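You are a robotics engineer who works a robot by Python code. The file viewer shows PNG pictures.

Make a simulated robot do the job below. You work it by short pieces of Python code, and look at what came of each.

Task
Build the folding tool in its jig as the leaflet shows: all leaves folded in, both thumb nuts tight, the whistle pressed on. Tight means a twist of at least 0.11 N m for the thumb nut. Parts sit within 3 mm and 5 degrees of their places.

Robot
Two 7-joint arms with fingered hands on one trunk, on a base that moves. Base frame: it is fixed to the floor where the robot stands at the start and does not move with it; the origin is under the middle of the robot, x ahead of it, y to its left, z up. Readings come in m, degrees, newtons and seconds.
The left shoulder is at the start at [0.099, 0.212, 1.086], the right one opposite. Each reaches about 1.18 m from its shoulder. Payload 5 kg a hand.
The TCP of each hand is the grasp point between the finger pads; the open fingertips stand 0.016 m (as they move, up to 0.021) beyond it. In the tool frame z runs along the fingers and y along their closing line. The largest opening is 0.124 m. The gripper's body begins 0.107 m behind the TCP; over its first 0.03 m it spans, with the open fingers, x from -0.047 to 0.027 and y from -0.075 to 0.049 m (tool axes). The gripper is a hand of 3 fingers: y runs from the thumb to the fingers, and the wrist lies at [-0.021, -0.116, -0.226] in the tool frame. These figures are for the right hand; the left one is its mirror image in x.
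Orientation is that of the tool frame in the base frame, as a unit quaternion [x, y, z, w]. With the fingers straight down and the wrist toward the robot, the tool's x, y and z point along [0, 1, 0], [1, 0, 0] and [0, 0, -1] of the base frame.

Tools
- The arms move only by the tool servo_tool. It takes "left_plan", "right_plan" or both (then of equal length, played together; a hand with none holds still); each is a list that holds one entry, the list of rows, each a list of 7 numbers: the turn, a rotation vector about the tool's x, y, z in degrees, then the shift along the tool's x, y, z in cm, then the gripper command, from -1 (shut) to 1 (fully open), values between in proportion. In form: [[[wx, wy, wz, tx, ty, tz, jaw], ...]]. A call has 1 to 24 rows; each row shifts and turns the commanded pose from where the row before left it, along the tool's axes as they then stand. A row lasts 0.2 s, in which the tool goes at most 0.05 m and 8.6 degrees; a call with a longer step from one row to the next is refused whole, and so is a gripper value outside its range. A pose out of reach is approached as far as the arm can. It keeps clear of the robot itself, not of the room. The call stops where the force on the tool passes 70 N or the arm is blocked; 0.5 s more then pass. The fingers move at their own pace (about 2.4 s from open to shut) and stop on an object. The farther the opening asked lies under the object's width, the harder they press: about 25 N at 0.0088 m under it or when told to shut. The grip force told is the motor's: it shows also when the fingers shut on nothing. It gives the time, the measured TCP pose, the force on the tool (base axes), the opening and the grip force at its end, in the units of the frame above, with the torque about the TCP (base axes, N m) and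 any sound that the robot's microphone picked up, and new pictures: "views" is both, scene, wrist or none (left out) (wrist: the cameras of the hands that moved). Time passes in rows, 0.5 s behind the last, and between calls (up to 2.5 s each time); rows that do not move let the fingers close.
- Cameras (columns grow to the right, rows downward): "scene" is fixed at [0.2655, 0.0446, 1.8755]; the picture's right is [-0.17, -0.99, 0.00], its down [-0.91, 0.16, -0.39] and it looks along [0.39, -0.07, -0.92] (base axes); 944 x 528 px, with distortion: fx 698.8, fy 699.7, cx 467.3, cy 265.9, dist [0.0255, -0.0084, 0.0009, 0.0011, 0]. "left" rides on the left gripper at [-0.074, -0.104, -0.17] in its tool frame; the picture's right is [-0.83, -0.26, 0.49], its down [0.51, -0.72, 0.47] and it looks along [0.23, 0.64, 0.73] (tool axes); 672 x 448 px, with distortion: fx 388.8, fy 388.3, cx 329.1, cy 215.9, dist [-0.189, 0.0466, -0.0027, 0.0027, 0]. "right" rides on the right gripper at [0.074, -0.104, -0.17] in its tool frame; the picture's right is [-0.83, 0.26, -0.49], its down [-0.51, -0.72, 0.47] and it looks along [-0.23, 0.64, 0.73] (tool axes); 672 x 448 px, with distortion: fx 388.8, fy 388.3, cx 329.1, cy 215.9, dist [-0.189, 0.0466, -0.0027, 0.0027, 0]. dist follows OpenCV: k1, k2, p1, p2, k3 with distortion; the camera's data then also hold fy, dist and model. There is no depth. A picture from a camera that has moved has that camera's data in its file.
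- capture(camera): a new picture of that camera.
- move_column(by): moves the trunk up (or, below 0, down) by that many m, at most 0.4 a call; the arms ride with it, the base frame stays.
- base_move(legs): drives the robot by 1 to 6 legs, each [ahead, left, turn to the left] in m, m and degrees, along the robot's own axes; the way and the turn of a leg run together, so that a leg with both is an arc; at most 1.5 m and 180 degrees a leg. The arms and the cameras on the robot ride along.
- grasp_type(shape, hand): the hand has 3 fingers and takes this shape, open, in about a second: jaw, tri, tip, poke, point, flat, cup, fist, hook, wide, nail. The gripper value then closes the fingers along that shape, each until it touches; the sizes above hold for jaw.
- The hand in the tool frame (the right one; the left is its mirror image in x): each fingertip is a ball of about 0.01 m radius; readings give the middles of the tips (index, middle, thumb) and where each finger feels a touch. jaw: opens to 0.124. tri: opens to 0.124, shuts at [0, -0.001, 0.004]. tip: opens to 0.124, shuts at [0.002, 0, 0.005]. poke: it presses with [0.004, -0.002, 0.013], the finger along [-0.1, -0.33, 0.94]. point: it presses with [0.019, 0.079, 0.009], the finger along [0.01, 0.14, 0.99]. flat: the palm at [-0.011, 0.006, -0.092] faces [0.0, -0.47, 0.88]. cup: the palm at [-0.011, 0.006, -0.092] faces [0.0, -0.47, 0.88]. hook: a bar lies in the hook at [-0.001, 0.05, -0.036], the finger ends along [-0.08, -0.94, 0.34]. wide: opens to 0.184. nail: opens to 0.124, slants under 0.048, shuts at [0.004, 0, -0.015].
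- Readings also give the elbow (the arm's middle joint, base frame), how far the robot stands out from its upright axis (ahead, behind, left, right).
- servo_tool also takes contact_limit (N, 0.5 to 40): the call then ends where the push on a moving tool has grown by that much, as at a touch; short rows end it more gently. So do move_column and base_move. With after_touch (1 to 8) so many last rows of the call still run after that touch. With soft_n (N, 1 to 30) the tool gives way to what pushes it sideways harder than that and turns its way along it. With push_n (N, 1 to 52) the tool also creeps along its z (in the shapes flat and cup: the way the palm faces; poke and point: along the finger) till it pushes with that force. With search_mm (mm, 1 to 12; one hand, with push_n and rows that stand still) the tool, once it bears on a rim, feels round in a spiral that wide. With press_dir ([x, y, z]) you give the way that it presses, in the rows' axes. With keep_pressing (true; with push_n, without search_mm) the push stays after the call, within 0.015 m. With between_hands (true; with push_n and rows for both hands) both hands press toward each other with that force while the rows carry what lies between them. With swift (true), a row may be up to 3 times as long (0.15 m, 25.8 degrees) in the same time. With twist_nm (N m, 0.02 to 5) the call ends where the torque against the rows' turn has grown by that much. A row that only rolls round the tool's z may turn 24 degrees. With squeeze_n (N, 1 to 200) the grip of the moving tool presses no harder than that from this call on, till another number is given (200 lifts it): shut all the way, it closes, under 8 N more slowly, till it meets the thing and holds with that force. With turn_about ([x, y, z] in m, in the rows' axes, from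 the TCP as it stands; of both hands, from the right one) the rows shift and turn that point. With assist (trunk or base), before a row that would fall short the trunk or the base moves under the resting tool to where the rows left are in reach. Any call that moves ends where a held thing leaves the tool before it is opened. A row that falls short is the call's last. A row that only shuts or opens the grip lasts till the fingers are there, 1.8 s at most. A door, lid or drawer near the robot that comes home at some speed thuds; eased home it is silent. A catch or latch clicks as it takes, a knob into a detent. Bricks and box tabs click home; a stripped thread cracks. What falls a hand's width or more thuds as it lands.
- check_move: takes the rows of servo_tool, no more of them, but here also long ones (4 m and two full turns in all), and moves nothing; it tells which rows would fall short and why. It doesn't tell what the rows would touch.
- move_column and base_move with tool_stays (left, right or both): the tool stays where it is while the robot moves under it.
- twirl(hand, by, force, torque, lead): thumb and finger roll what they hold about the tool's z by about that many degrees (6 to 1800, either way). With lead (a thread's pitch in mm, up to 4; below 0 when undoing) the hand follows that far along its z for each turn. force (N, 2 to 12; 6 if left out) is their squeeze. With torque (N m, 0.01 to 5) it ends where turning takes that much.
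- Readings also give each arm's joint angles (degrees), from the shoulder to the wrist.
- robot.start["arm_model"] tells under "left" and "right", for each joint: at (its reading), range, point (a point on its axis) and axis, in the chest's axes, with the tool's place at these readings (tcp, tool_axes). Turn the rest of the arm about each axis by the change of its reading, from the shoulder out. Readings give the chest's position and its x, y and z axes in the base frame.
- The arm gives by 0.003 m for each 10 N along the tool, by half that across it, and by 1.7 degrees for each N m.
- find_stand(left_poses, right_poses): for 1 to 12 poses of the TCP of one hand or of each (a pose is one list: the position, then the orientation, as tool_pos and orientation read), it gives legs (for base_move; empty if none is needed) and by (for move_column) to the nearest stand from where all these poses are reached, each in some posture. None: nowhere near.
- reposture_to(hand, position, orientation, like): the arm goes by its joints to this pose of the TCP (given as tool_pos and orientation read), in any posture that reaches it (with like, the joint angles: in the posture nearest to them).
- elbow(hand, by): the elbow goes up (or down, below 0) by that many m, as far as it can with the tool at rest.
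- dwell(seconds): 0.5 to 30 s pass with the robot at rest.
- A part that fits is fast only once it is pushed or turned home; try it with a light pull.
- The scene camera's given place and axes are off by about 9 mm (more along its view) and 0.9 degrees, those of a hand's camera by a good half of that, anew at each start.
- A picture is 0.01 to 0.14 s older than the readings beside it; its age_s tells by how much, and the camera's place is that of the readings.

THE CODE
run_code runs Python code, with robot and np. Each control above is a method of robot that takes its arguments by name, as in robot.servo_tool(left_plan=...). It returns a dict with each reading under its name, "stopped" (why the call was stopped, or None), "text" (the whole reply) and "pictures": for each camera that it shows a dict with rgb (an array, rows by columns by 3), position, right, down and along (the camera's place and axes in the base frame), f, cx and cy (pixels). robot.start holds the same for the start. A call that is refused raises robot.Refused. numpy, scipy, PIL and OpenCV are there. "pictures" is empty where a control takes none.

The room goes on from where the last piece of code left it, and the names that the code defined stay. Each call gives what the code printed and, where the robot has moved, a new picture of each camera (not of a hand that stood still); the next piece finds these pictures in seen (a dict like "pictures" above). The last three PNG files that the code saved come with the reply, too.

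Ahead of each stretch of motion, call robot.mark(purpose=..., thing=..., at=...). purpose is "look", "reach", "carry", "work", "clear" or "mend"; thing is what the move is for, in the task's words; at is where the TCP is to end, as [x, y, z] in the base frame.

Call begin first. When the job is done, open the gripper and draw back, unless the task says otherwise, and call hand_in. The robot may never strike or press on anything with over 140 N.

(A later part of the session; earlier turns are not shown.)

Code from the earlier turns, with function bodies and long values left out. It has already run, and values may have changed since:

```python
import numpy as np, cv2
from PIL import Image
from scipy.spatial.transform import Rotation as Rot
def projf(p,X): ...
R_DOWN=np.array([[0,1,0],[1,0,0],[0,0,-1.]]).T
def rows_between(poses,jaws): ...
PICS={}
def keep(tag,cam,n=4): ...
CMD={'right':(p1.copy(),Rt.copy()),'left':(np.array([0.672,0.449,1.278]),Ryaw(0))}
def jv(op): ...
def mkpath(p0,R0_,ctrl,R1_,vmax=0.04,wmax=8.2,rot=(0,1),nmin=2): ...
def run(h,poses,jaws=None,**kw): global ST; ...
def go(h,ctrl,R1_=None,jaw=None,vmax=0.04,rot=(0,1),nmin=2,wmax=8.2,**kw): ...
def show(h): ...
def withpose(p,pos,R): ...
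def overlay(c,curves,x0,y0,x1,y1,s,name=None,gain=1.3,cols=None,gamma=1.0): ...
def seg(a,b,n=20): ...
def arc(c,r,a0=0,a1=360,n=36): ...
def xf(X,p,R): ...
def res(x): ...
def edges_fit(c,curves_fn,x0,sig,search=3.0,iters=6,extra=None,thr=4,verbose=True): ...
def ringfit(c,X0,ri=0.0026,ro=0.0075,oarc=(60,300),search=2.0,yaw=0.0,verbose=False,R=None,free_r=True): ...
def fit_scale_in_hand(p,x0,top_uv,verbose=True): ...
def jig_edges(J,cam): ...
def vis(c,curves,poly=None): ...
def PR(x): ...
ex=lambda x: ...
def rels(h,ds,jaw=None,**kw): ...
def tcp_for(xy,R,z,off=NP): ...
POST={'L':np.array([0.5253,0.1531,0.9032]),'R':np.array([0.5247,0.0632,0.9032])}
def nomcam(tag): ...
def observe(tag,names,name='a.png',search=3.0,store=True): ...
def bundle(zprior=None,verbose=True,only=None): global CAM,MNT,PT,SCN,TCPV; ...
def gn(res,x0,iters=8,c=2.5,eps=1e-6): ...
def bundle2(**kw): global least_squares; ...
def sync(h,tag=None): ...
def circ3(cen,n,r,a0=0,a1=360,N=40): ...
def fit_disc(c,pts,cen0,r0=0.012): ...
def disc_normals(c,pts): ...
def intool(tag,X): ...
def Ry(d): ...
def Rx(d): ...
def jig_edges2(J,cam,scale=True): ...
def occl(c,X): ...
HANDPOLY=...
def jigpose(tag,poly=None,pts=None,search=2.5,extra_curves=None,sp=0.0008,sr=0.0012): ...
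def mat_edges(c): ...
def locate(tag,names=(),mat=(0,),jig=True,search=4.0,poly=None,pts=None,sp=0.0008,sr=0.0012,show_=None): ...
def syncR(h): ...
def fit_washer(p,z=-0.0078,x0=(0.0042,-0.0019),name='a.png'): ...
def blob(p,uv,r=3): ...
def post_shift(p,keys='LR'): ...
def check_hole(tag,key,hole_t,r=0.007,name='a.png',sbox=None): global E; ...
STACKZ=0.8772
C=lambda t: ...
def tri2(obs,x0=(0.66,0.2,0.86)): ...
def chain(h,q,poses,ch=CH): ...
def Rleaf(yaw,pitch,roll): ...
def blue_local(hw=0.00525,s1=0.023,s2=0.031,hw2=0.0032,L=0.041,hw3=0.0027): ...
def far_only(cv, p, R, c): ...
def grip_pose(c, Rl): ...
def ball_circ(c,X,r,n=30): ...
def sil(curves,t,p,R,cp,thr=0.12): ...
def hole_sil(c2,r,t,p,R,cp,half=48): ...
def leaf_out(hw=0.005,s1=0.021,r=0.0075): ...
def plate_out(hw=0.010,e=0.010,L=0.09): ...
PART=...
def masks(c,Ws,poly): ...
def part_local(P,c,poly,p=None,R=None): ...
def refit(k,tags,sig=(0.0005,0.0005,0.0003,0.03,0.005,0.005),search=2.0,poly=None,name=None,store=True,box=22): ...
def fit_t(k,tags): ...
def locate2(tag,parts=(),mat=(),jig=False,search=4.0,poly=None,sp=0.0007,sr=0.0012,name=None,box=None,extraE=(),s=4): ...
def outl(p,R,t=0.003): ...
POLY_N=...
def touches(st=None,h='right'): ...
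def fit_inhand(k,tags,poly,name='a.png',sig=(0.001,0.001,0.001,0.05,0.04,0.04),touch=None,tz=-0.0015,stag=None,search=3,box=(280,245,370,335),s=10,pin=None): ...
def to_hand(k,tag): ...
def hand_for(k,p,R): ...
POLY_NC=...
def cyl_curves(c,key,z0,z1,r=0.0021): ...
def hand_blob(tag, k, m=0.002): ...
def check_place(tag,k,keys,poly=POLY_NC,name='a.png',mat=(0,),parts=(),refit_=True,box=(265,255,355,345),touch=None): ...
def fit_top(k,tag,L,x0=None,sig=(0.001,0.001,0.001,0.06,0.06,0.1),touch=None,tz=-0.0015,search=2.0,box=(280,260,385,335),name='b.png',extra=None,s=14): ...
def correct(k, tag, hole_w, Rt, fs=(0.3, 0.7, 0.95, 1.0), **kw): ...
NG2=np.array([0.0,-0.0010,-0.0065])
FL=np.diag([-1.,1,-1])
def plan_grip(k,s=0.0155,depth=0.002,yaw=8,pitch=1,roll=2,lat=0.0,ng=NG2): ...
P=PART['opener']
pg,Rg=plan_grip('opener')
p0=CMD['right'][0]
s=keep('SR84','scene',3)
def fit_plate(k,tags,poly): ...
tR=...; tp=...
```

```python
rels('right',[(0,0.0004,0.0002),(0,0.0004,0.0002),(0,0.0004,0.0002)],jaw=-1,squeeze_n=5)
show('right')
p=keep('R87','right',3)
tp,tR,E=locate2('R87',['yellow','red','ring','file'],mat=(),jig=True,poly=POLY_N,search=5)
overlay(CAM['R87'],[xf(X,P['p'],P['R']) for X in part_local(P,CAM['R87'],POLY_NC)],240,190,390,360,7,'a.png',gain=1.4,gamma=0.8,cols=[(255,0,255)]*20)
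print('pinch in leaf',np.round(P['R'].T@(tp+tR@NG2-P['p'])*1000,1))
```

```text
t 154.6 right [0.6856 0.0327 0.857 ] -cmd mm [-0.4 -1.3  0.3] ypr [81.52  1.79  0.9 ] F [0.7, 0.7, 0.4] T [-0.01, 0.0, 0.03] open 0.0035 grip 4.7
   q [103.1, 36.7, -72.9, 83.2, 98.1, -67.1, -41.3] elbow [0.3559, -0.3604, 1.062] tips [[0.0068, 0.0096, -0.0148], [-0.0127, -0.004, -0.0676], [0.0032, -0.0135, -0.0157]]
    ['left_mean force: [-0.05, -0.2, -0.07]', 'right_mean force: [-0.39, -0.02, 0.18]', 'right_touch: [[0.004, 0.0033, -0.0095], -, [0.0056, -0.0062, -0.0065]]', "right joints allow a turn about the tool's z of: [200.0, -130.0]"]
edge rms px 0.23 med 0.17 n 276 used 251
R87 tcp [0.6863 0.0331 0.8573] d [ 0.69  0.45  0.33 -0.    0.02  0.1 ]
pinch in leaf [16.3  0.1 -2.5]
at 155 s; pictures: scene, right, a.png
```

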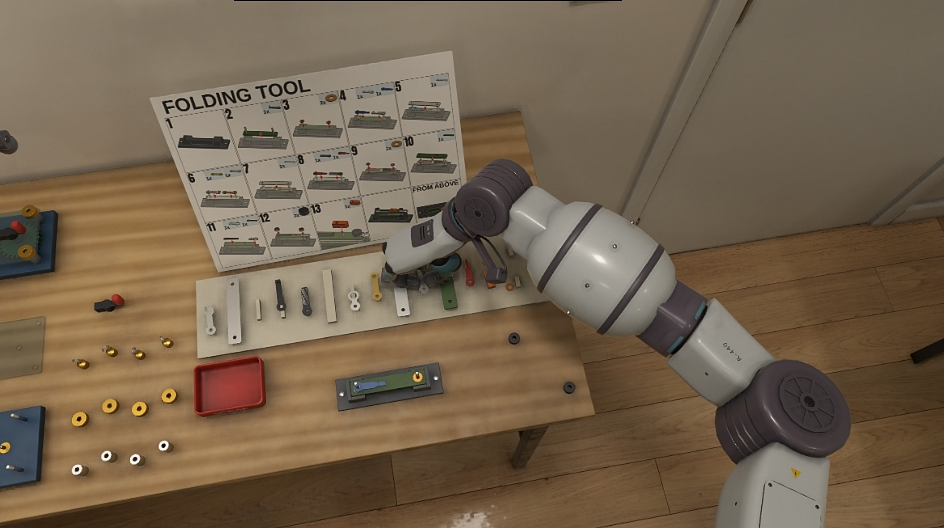

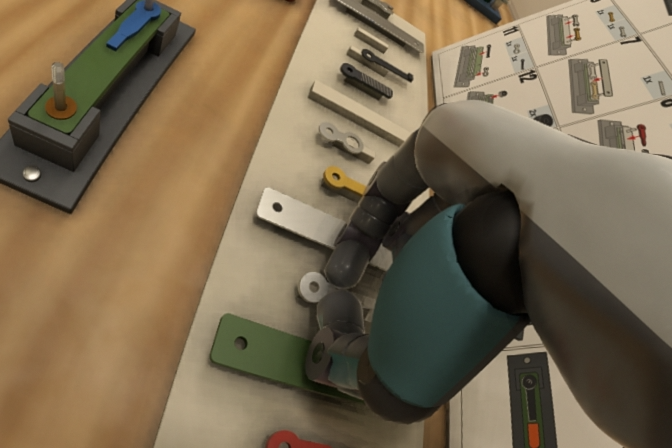

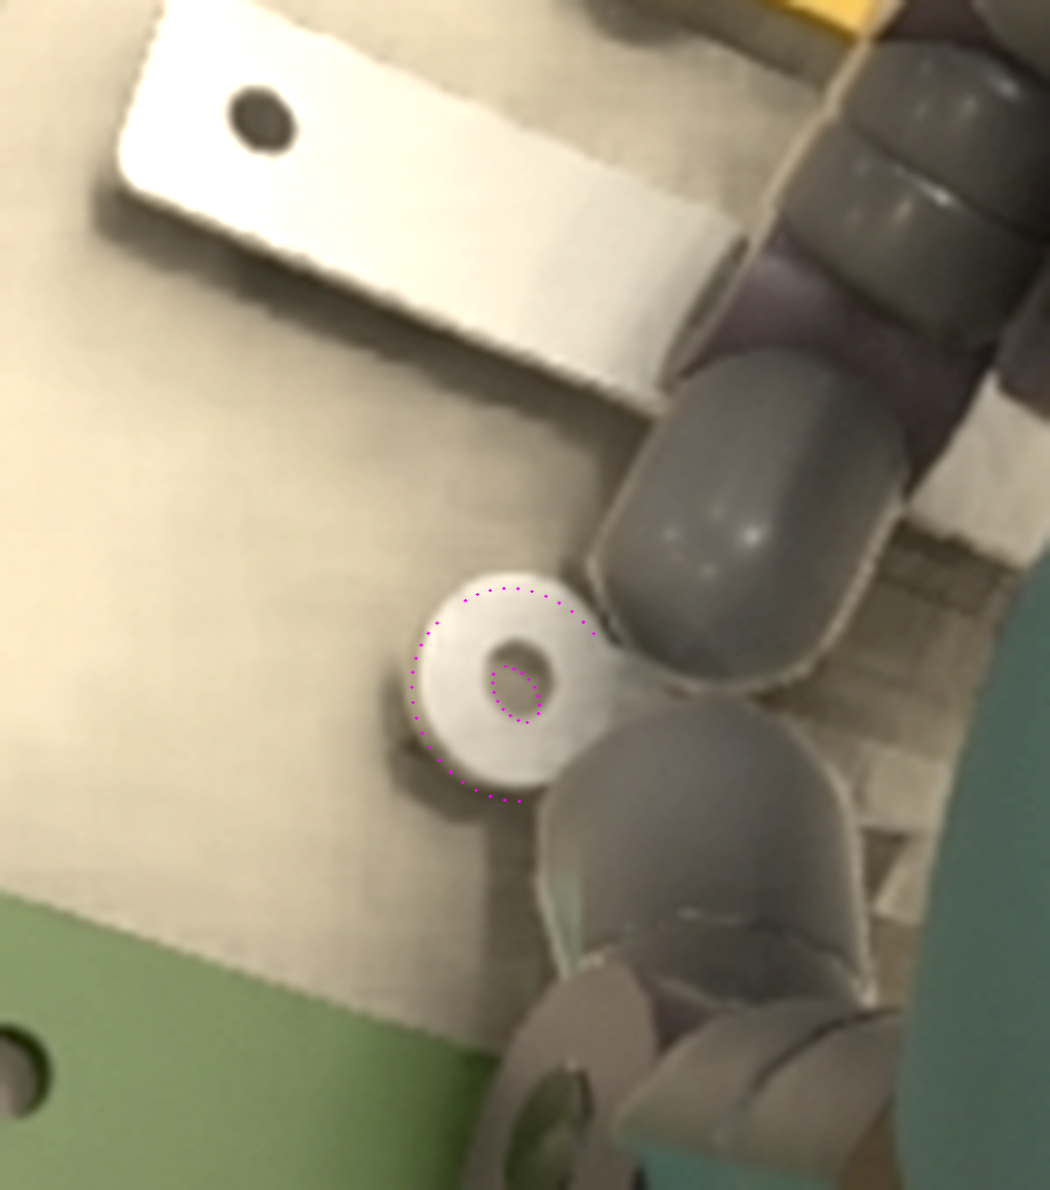

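```python
robot.mark(purpose='carry',thing='opener leaf',at=[0.525,0.08,0.873])
rels('right',[(0,0,z/1000) for z in (1,3,6.5,11,14)])
show('right')
p=keep('R88','right',3);s=keep('SR88','scene',3);CAM['SR88']=withpose(s,*SCN)
tp,tR,E=locate2('R88',['yellow','red','ring','file'],mat=(),jig=True,poly=POLY_N,search=5)
to_hand('opener','R87');P['tR']=P['tR']@Rleaf(0,0,np.radians(8));P['tp']=P['tp']+[0,0.0005,-0.0005]
T=touches();Tm=[T[0],T[2]]
LT=[arc([0,0,0],0.0075,75,290,40),arc([0,0,0],0.0026,n=20)]
fit_top('opener','R88',LT,touch=Tm,sig=(0.001,0.001,0.0007,0.05,0.06,0.12),search=2.5,box=(280,250,385,335),s=13)
u,v=np.round(projf(CAM['SR88'],tp+tR@P['tp'])[0]).astype(int)
overlay(CAM['SR88'],[xf(X,tp+tR@P['tp'],tR@P['tR']) for X in leaf_out()],u-25,v-35,u+25,v+15,16,'a.png',gain=1.4,gamma=0.8)
```

```text
t 156.1 right [0.6873 0.0325 0.8715] -cmd mm [ 1.3 -1.5  0.8] ypr [81.52  1.79  0.9 ] F [-0.2, 0.3, -0.4] T [0.0, -0.01, 0.01] open 0.0019 grip 2.8
   q [103.8, 36.8, -72.4, 83.4, 98.4, -68.1, -40.8] elbow [0.3535, -0.3632, 1.0694] tips [[0.0068, 0.0104, -0.0144], [-0.0129, -0.0042, -0.0658], [0.0032, -0.0135, -0.0157]]
    ['right_touch: [[0.0044, 0.0043, -0.0089], -, [0.0009, -0.005, -0.0051]]', "right joints allow a turn about the tool's z of: [200.0, -130.0]"]
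edge rms px 0.23 med 0.17 n 302 used 282
R88 tcp [0.687  0.0328 0.8713] d [-0.33  0.25 -0.21  0.06  0.02  0.09]
edge rms px 0.16 med 0.11 n 60 used 60
opener hole in tool [ 0.0173 -0.0033 -0.0085] ypr [ 9.17 -1.75 11.12]
  touches in part [array([14. ,  5.3, -1.1]), array([15.8, -5. , -3. ])]
at 156 s; pictures: scene, right, b.png, a.png
```

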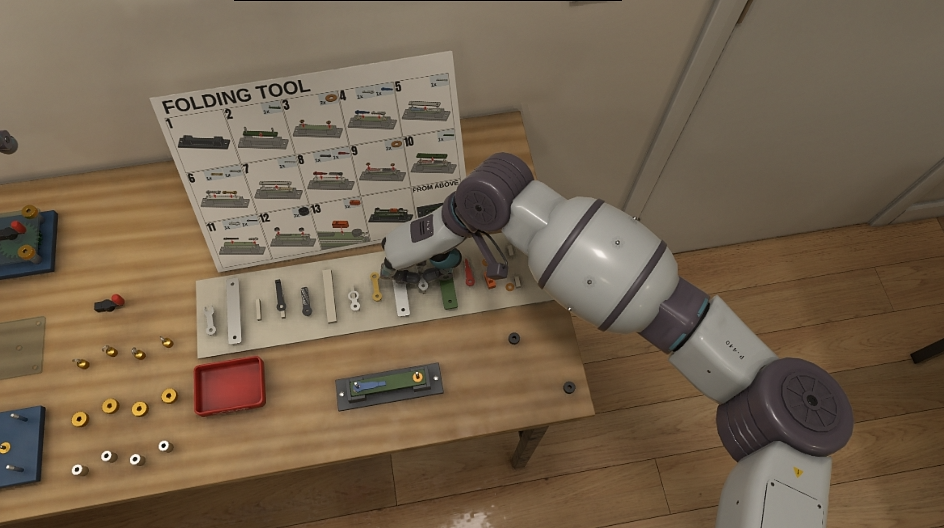

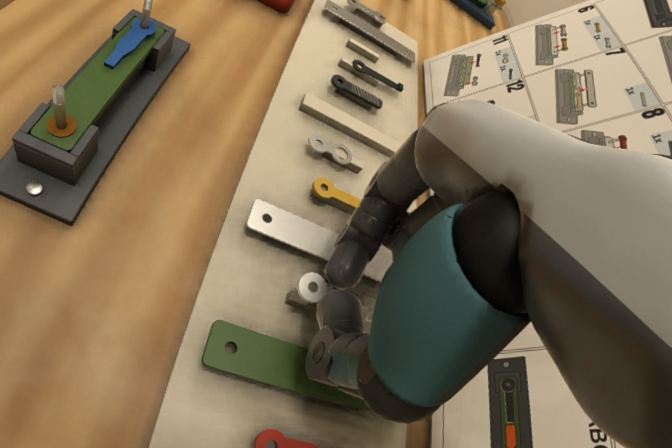

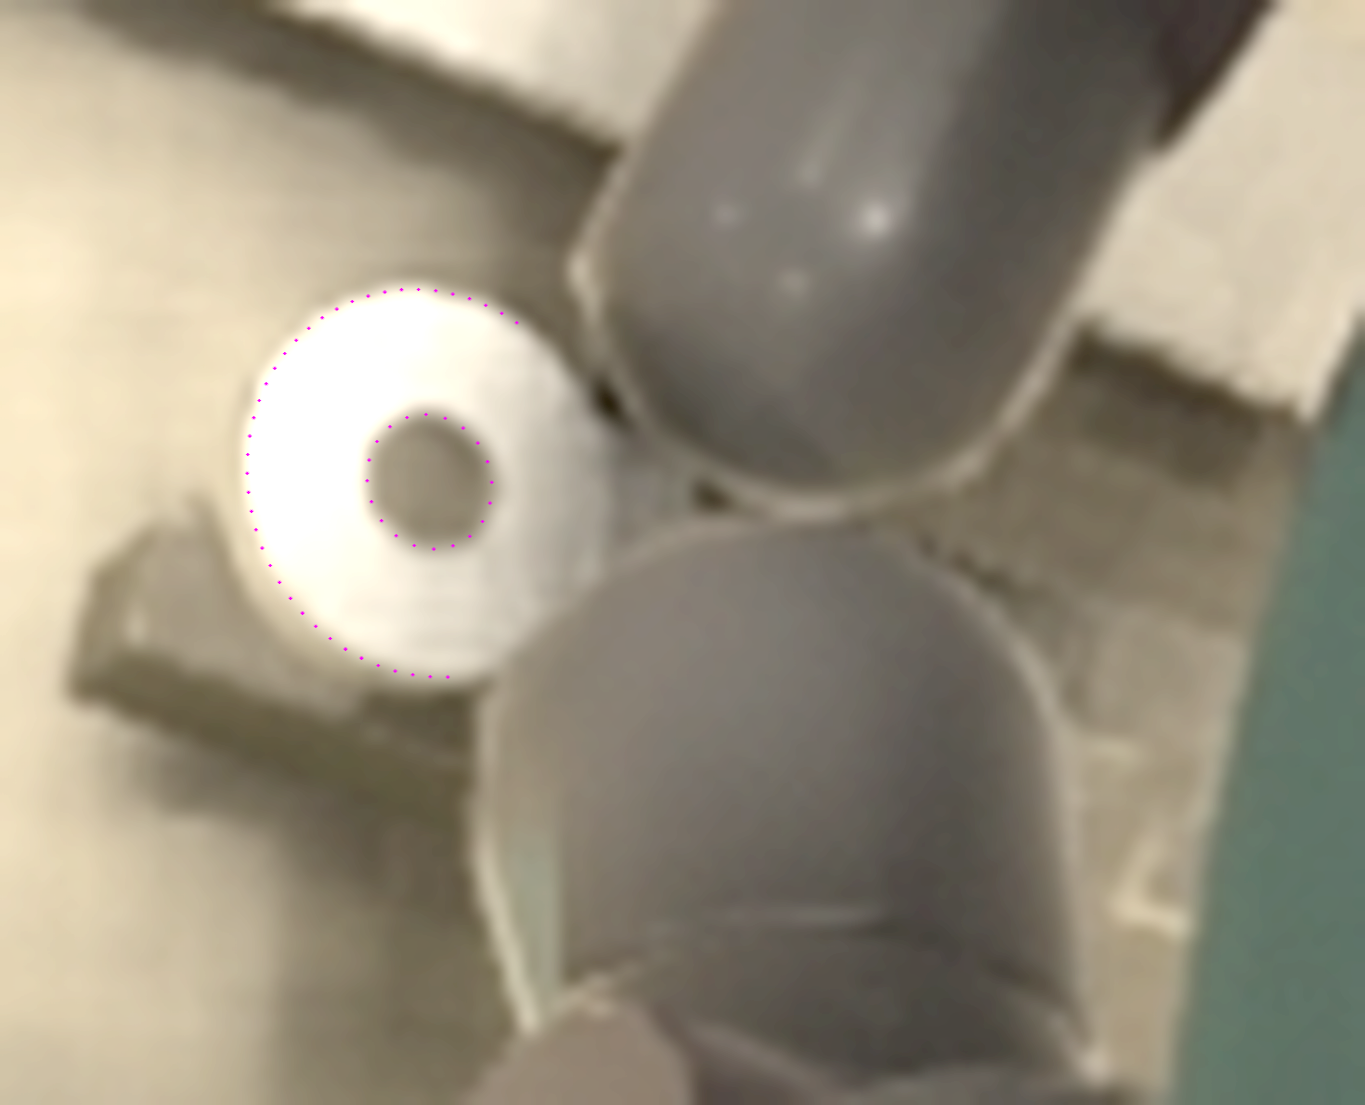

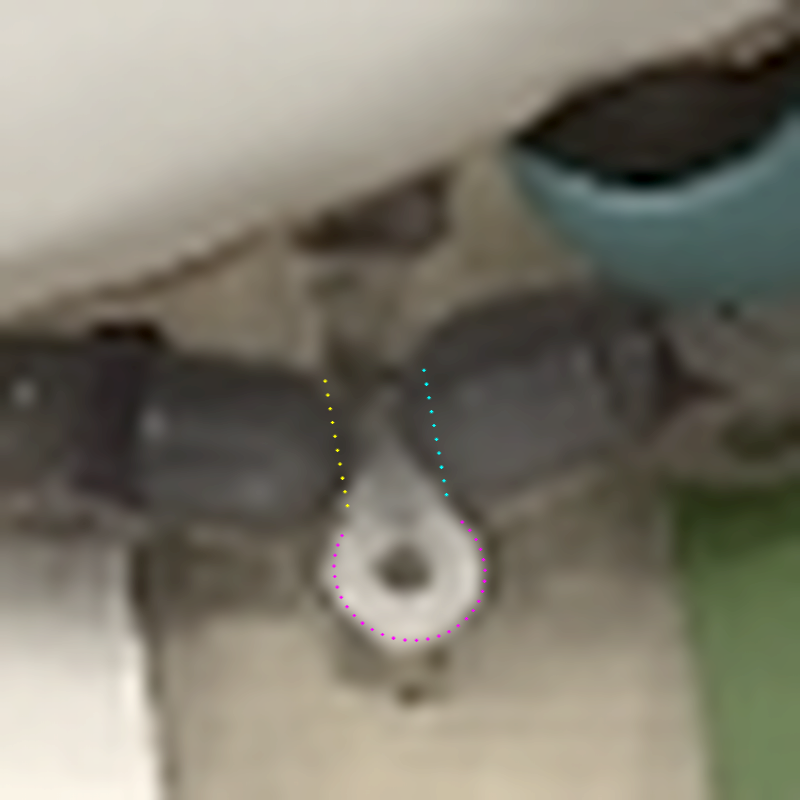

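```python
RR=Rleaf(np.pi/2,0,0)
Rt=Rleaf(np.pi/2,np.radians(2),np.radians(2))
ph,Rh=hand_for('opener',POST['R']+[0,0,0.0085],Rt);print(ph,Rot.from_matrix(Rh@R_DOWN.T).as_euler('ZYX',degrees=True))
sync('right');syncR('right');p0,R0_=CMD['right']
poses=mkpath(p0,R0_,[p0+[-0.005,0,0.055],[0.56,0.075,0.945],ph+[0,0,0.03],ph],Rh,0.025,8.0,(0.05,0.9),2)
r=robot.check_move(right_plan=[rows_between(poses,[-1]*(len(poses)-1))]);print(len(poses),r['text'][:600])
```

```text
[0.5263 0.0808 0.9025] [170.3918   8.9493  -1.7407]
17 every row is in reach
right fingertips at the last pose, as now bent (base frame): [[0.511, 0.077, 0.915], [0.521, 0.094, 0.969], [0.535, 0.076, 0.92]]
at 156 s; pictures: scene
```

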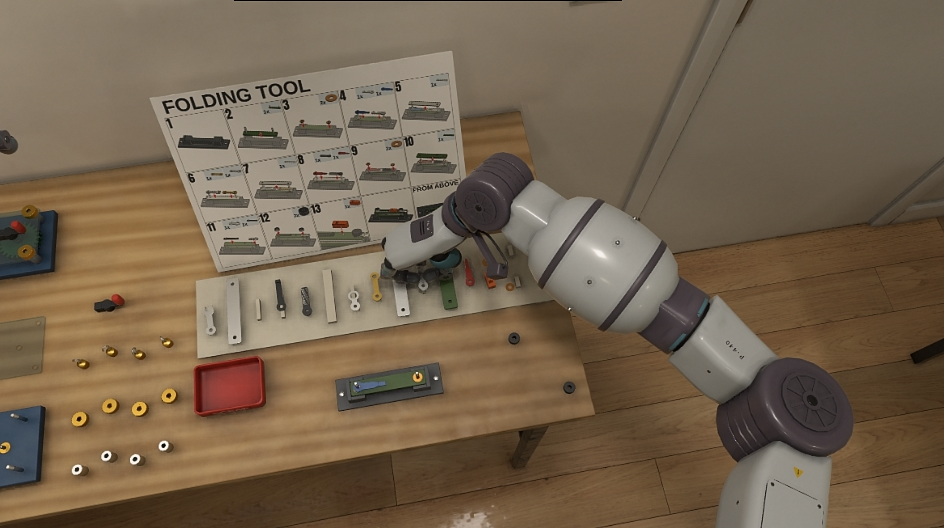

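```python
run('right',poses)
show('right')
p=keep('R89','right',3);s=keep('SR89','scene',3);CAM['SR89']=withpose(s,*SCN)
T=touches();Tm=[T[0],T[2]]
fit_top('opener','R89',LT,touch=Tm,sig=(0.0007,0.0007,0.0005,0.04,0.04,0.08),search=2.5,box=(280,250,385,335),s=13)
check_place('R89','opener','R',parts=(),mat=(),box=(245,245,365,365))
```

```text
t 159.8 right [0.5243 0.0812 0.9041] -cmd mm [-2.   0.4  1.6] ypr [170.36   8.91  -1.49] F [-0.5, 0.9, 0.0] T [0.01, -0.04, 0.0] open 0.0009 grip 5.2
   q [107.5, 28.7, -75.8, 96.5, 107.0, -103.5, -100.0] elbow [0.3915, -0.2987, 1.0848] tips [[0.0068, 0.0104, -0.0144], [-0.0133, -0.0041, -0.0681], [0.0032, -0.0135, -0.0157]]
    ['right_touch: [[0.0041, 0.005, -0.0077], -, [0.0015, -0.0053, -0.0063]]', "right joints allow a turn about the tool's z of: [190.0, -90.0]"]
edge rms px 0.17 med 0.09 n 60 used 60
opener hole in tool [ 0.0173 -0.0033 -0.0083] ypr [10.04 -3.07 10.28]
  touches in part [array([14.4,  5.6, -2.4]), array([15.1, -5.1, -2. ])]
edge rms px 0.14 med 0.10 n 99 used 89
R89 tcp [0.5237 0.0826 0.9034] d [-0.58  1.4  -0.69  0.01  0.    0.05]
R post - hole bottom mm [ 2.52 -2.01 -6.31]
part ypr [91.04 -2.93  1.24]
at 160 s; pictures: scene, right, b.png, a.png
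```

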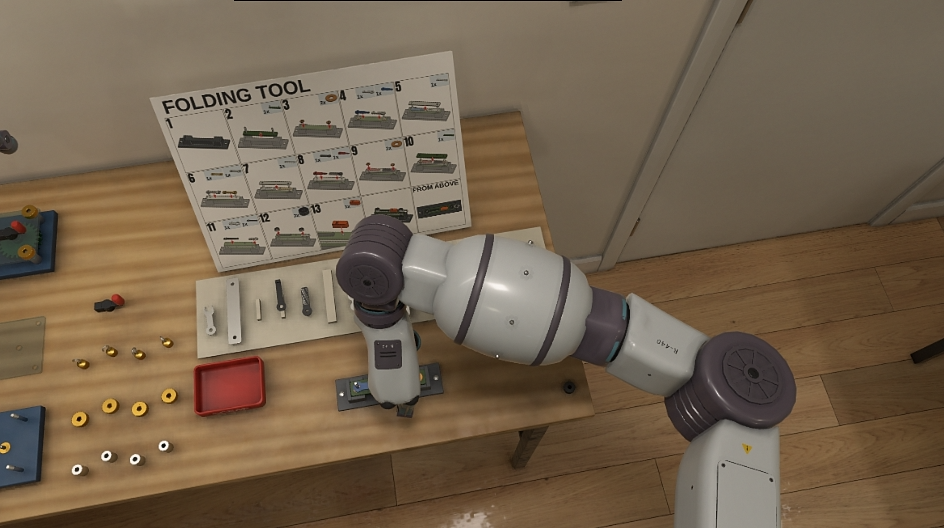

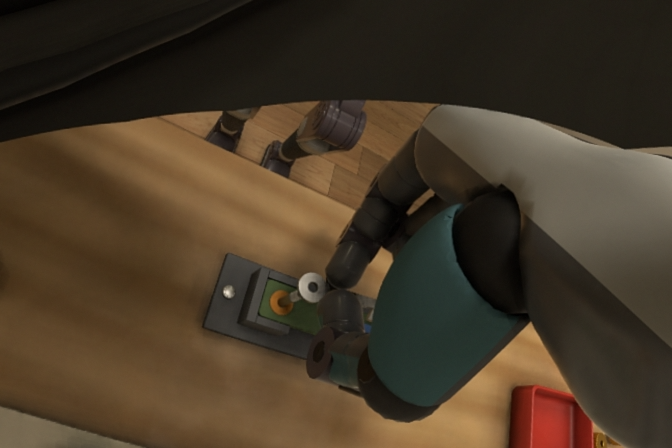

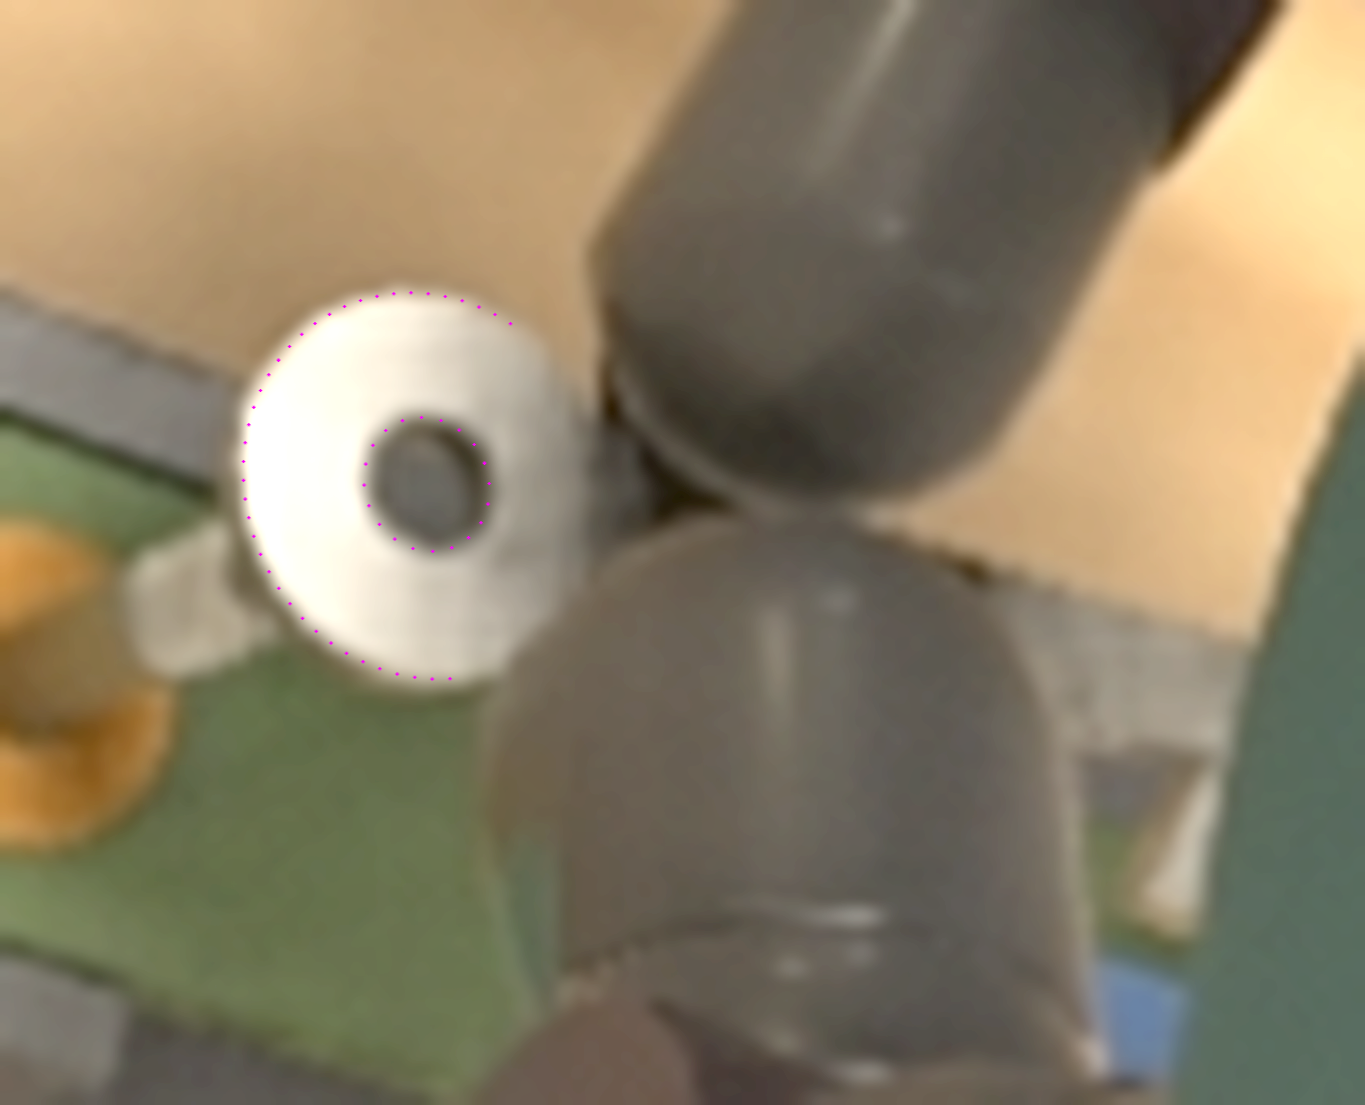

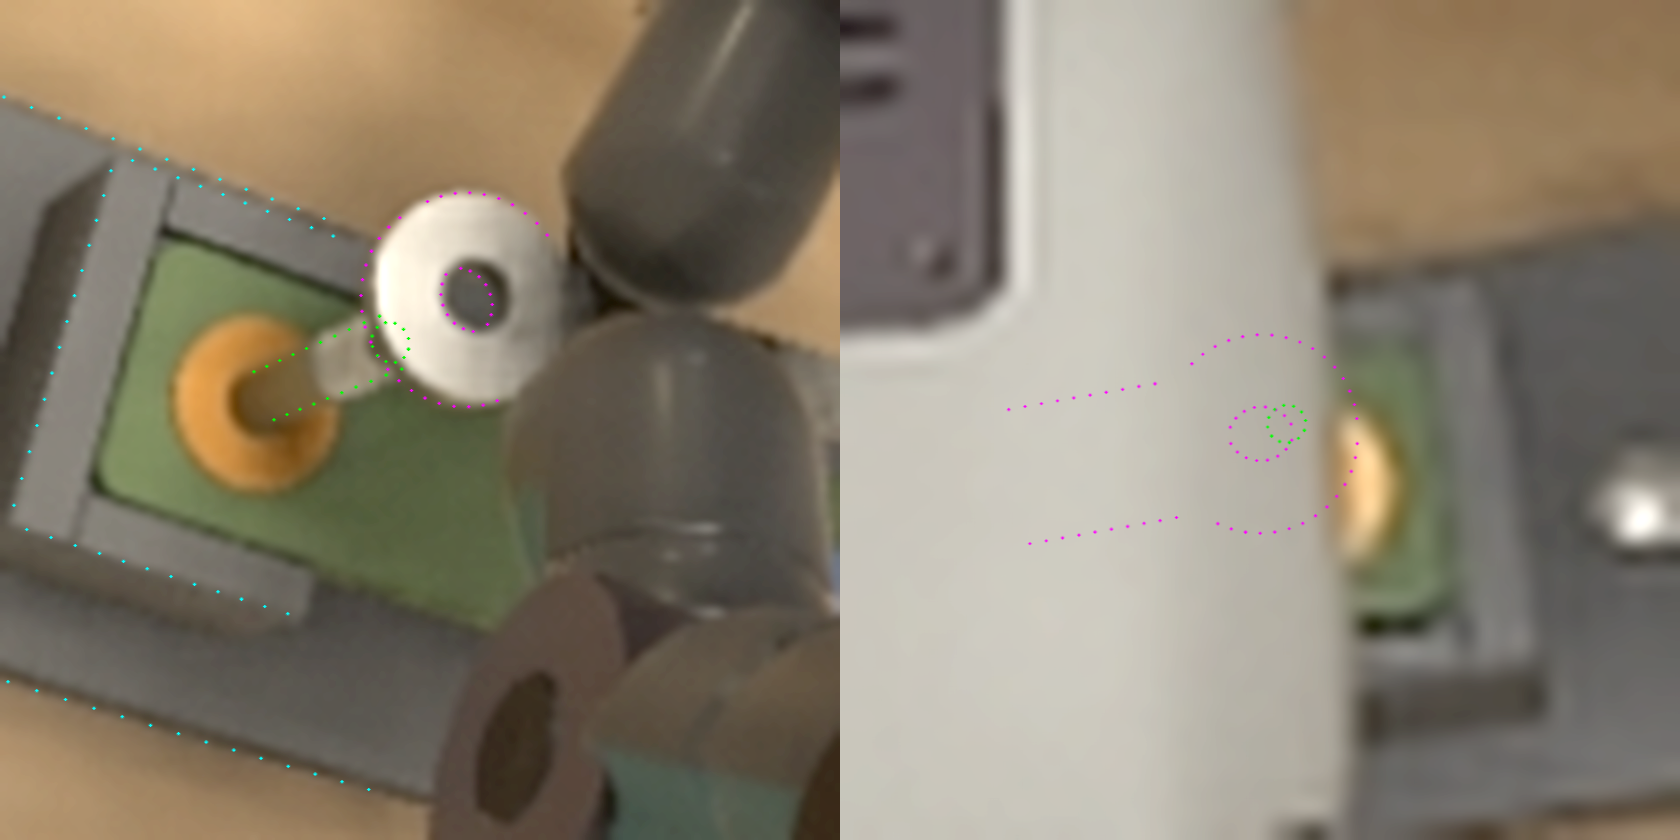

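```python
post_shift(PICS['SR88']);print(POST)
def fit_post(key,tags,z0=None,z1=0.9010,name='a.png',r=0.0022,tip=True,store=False):
    z0=z0 or STACKZ+0.005;cams=[C(t) for t in tags];X0=POST[key].copy()
    def f(x):
        out=[]
        for c in cams:
            X=X0+[x[0],x[1],x[3]];d=X-c['position'];n=np.array([-d[1],d[0],0]);n/=np.linalg.norm(n)
            cv=[seg(np.r_[X[:2],z0]+sg*x[2]*n,np.r_[X[:2],z1]+sg*x[2]*n,14) for sg in (1,-1)]
            if tip: a=np.degrees(np.arctan2(d[1],d[0]));cv.append(arc(X,0.0016,a-40,a+40,5))
            out.append(cv)
        return out
    x=edges_fit(cams,f,[0,0,r,0],[0.001,0.001,0.0003,0.001],search=2.0);print(key,'shift mm',np.round(x*1000,2))
    ims=[]
    for c,cv in zip(cams,f(x)):
        u,v=np.round(projf(c,X0-[0,0,0.012])[0]).astype(int);u=int(np.clip(u,28,643));v=int(np.clip(v,28,419));ims.append(overlay(c,cv,u-28,v-28,u+28,v+28,8,gain=1.4,gamma=0.8,cols=[(255,0,255)]*3))
    if name: Image.fromarray(np.hstack(ims)).save(name)
    if store: POST[key]=X0+[x[0],x[1],0]
    return x
fit_post('R',['R84','R86','R88']);fit_post('R',['R89'],z1=0.898,tip=False,name='b.png');fit_post('R',['R84','R88','R89'],z1=0.898,tip=False,name=None)
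```

```text
L shift mm [ 0.28 -0.2   0.  ]
R shift mm [ 1.   -0.05  0.  ]
{'L': array([0.526 , 0.1531, 0.9022]), 'R': array([0.5263, 0.063 , 0.9024])}
edge rms px 0.27 med 0.22 n 99 used 94
R shift mm [-0.26 -0.59  2.5   0.12]
edge rms px 0.17 med 0.12 n 28 used 27
R shift mm [-0.46 -0.51  2.54  0.  ]
edge rms px 0.26 med 0.17 n 84 used 80
R shift mm [ 0.26 -1.29  2.47  0.  ]
at 160 s; pictures: a.png, b.png
```

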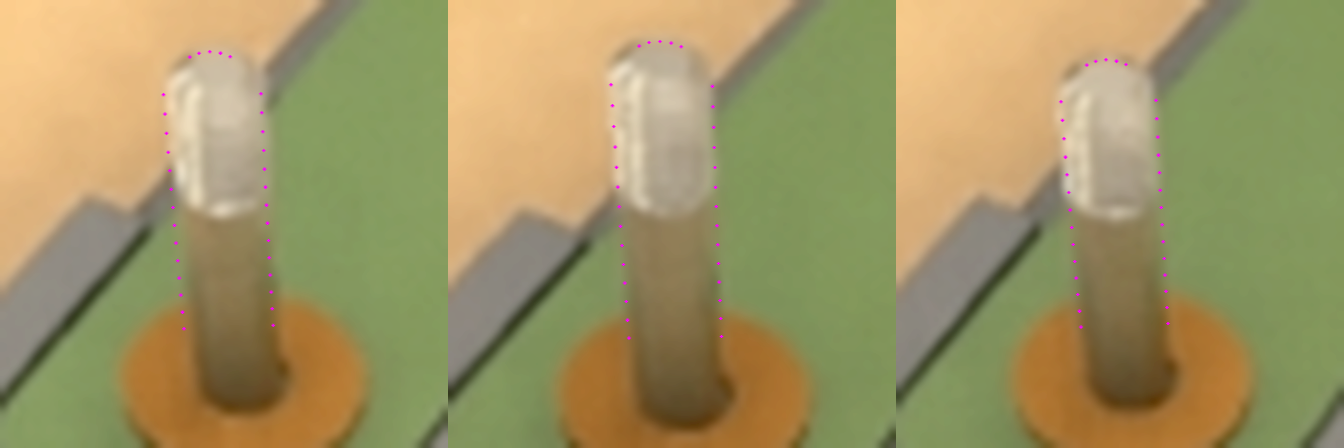

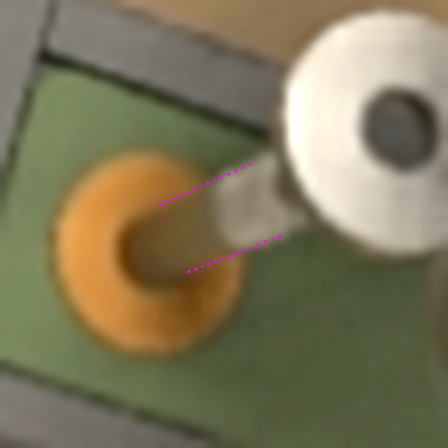

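```python
POST['R']=np.array([0.5259,0.0625,0.9024])
sync('right','R89');syncR('right')
d=np.array([0.0026,-0.0022,-0.004])
rels('right',[d*f for f in (0.25,0.6,0.88,1)])
show('right')
def snap(tag,n=3):
    keep(tag,'right',n);s=keep('S'+tag,'scene',n);CAM['S'+tag]=withpose(s,*SCN)
def cyl_curves(c,key,z0,z1,r=0.0024):
    X=POST[key];d=X-c['position'];n=np.array([-d[1],d[0],0]);n/=np.linalg.norm(n)
    return [seg(np.r_[X[:2],z0]+sg*r*n,np.r_[X[:2],z1]+sg*r*n,10) for sg in (1,-1)]
snap('R90');T=touches();Tm=[T[0],T[2]]
check_place('R90','opener','R',parts=(),mat=(),box=(265,255,340,330))
```

```text
t 160.8 right [0.5275 0.0795 0.8978] -cmd mm [ 1.2 -0.9 -1.6] ypr [170.36   8.91  -1.49] F [-0.3, -0.1, -0.1] T [0.03, 0.02, 0.0] open 0.0009 grip 5.2
   q [107.5, 28.9, -76.5, 96.1, 106.9, -103.0, -100.8] elbow [0.3919, -0.3009, 1.0824] tips [[0.0068, 0.0104, -0.0144], [-0.0133, -0.0041, -0.0681], [0.0032, -0.0135, -0.0157]]
    ['right_touch: [[0.0045, 0.0042, -0.0081], -, [0.0012, -0.0047, -0.0067]]', "right joints allow a turn about the tool's z of: [250.0, -90.0]"]
edge rms px 0.21 med 0.11 n 87 used 86
R90 tcp [0.5264 0.0803 0.8981] d [-1.08  0.81  0.26 -0.04  0.02  0.01]
R post - hole bottom mm [ 0.43 -0.32 -0.96]
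part ypr [91.   -2.89  1.26]
at 161 s; pictures: scene, right, a.png
```

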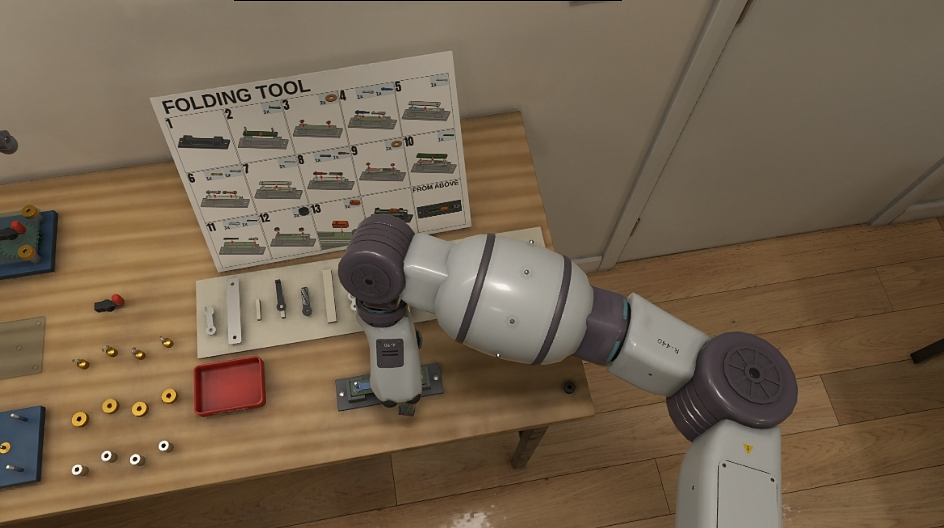

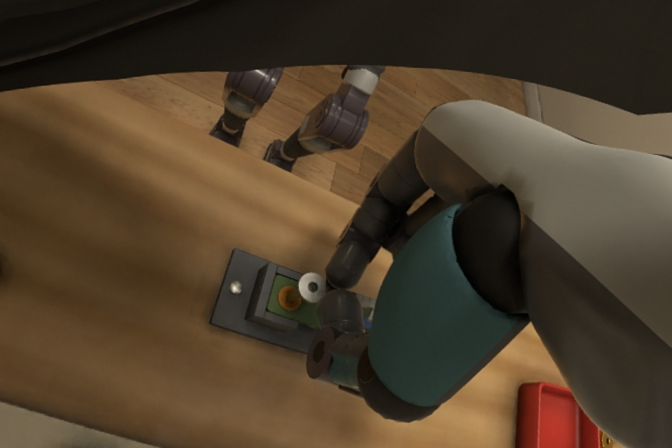

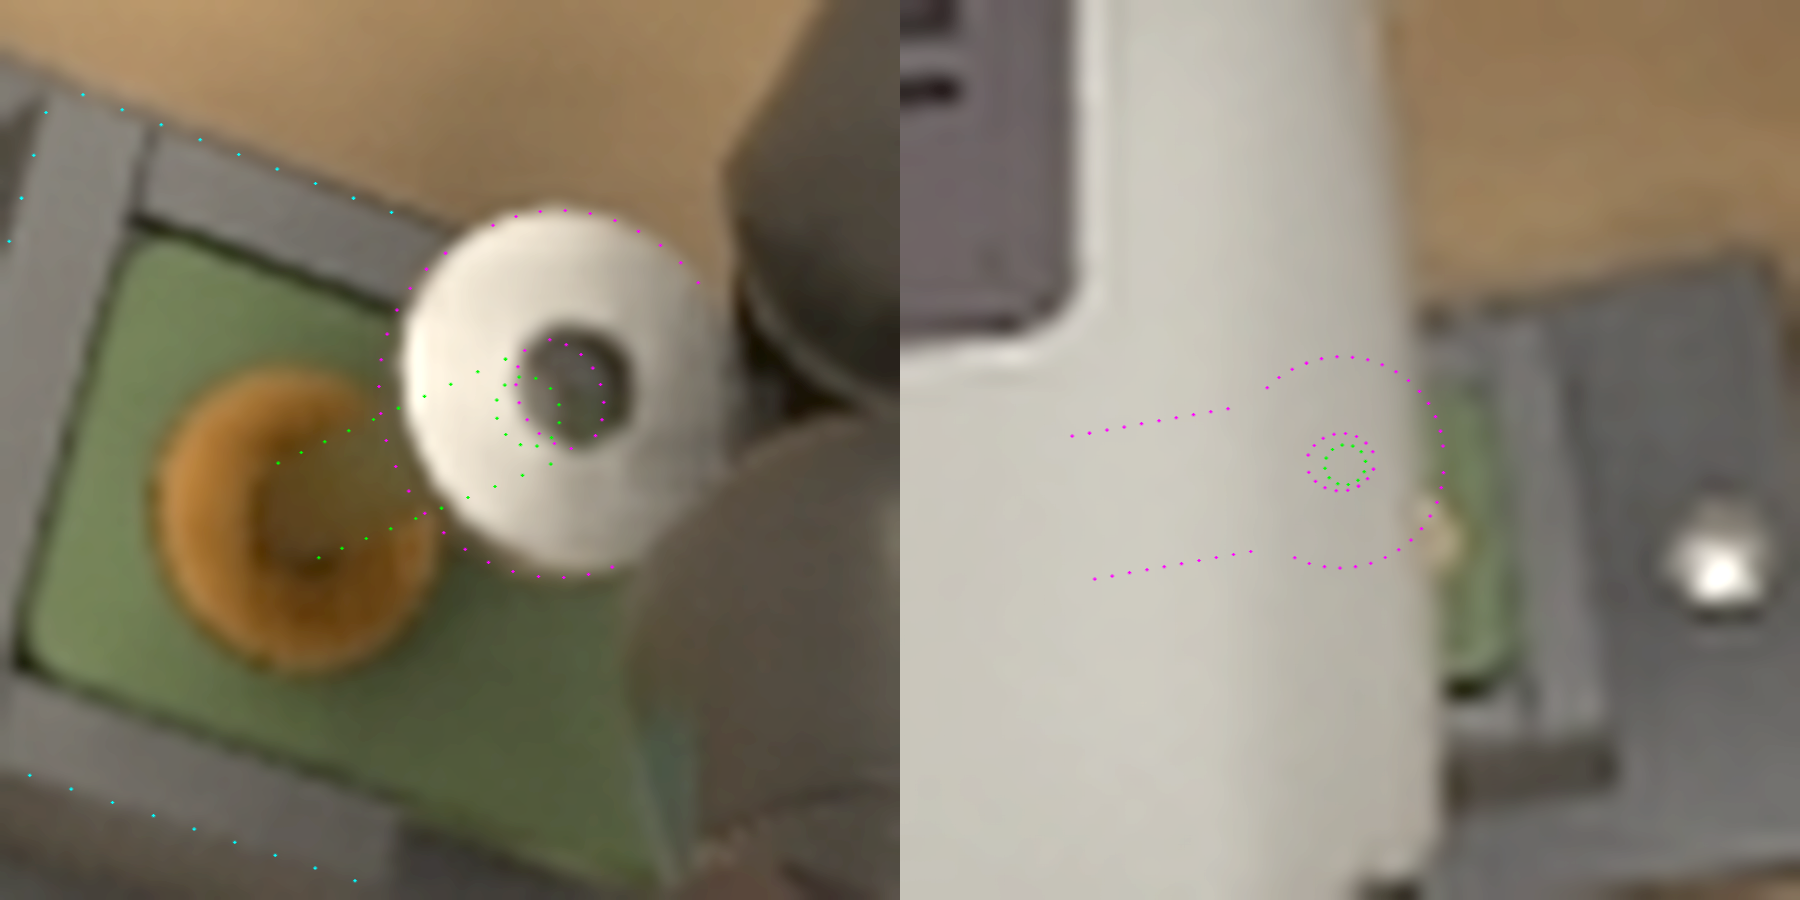

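```python
rels('right',[(0.0001,-0.0001,-z/1000) for z in (0.8,1.8,2.8,3.8,4.9,6)],contact_limit=2.5)
show('right')
snap('R91');T=touches();Tm=[T[0],T[2]]
check_place('R91','opener','R',parts=(),mat=(),box=(265,255,340,330))
```

```text
t 162.5 right [0.5272 0.0791 0.8925] -cmd mm [ 0.8 -1.2 -0.9] ypr [170.36   8.91  -1.49] F [0.5, 0.0, 0.2] T [0.0, -0.01, 0.02] open 0.0009 grip 5.5
   q [107.1, 28.9, -76.6, 96.0, 106.4, -102.8, -101.0] elbow [0.3889, -0.3005, 1.0824] tips [[0.0068, 0.0104, -0.0144], [-0.0133, -0.0041, -0.0681], [0.0032, -0.0135, -0.0157]]
    ['right_touch: [[0.004, 0.004, -0.009], -, [0.0024, -0.0052, -0.0057]]', "right joints allow a turn about the tool's z of: [250.0, -90.0]"]
edge rms px 0.18 med 0.11 n 87 used 85
R91 tcp [0.5265 0.08   0.8928] d [-0.68  0.93  0.34 -0.03  0.01  0.01]
R post - hole bottom mm [ 0.32 -0.04  4.26]
part ypr [91.01 -2.9   1.25]
at 163 s; pictures: scene, right, a.png
```

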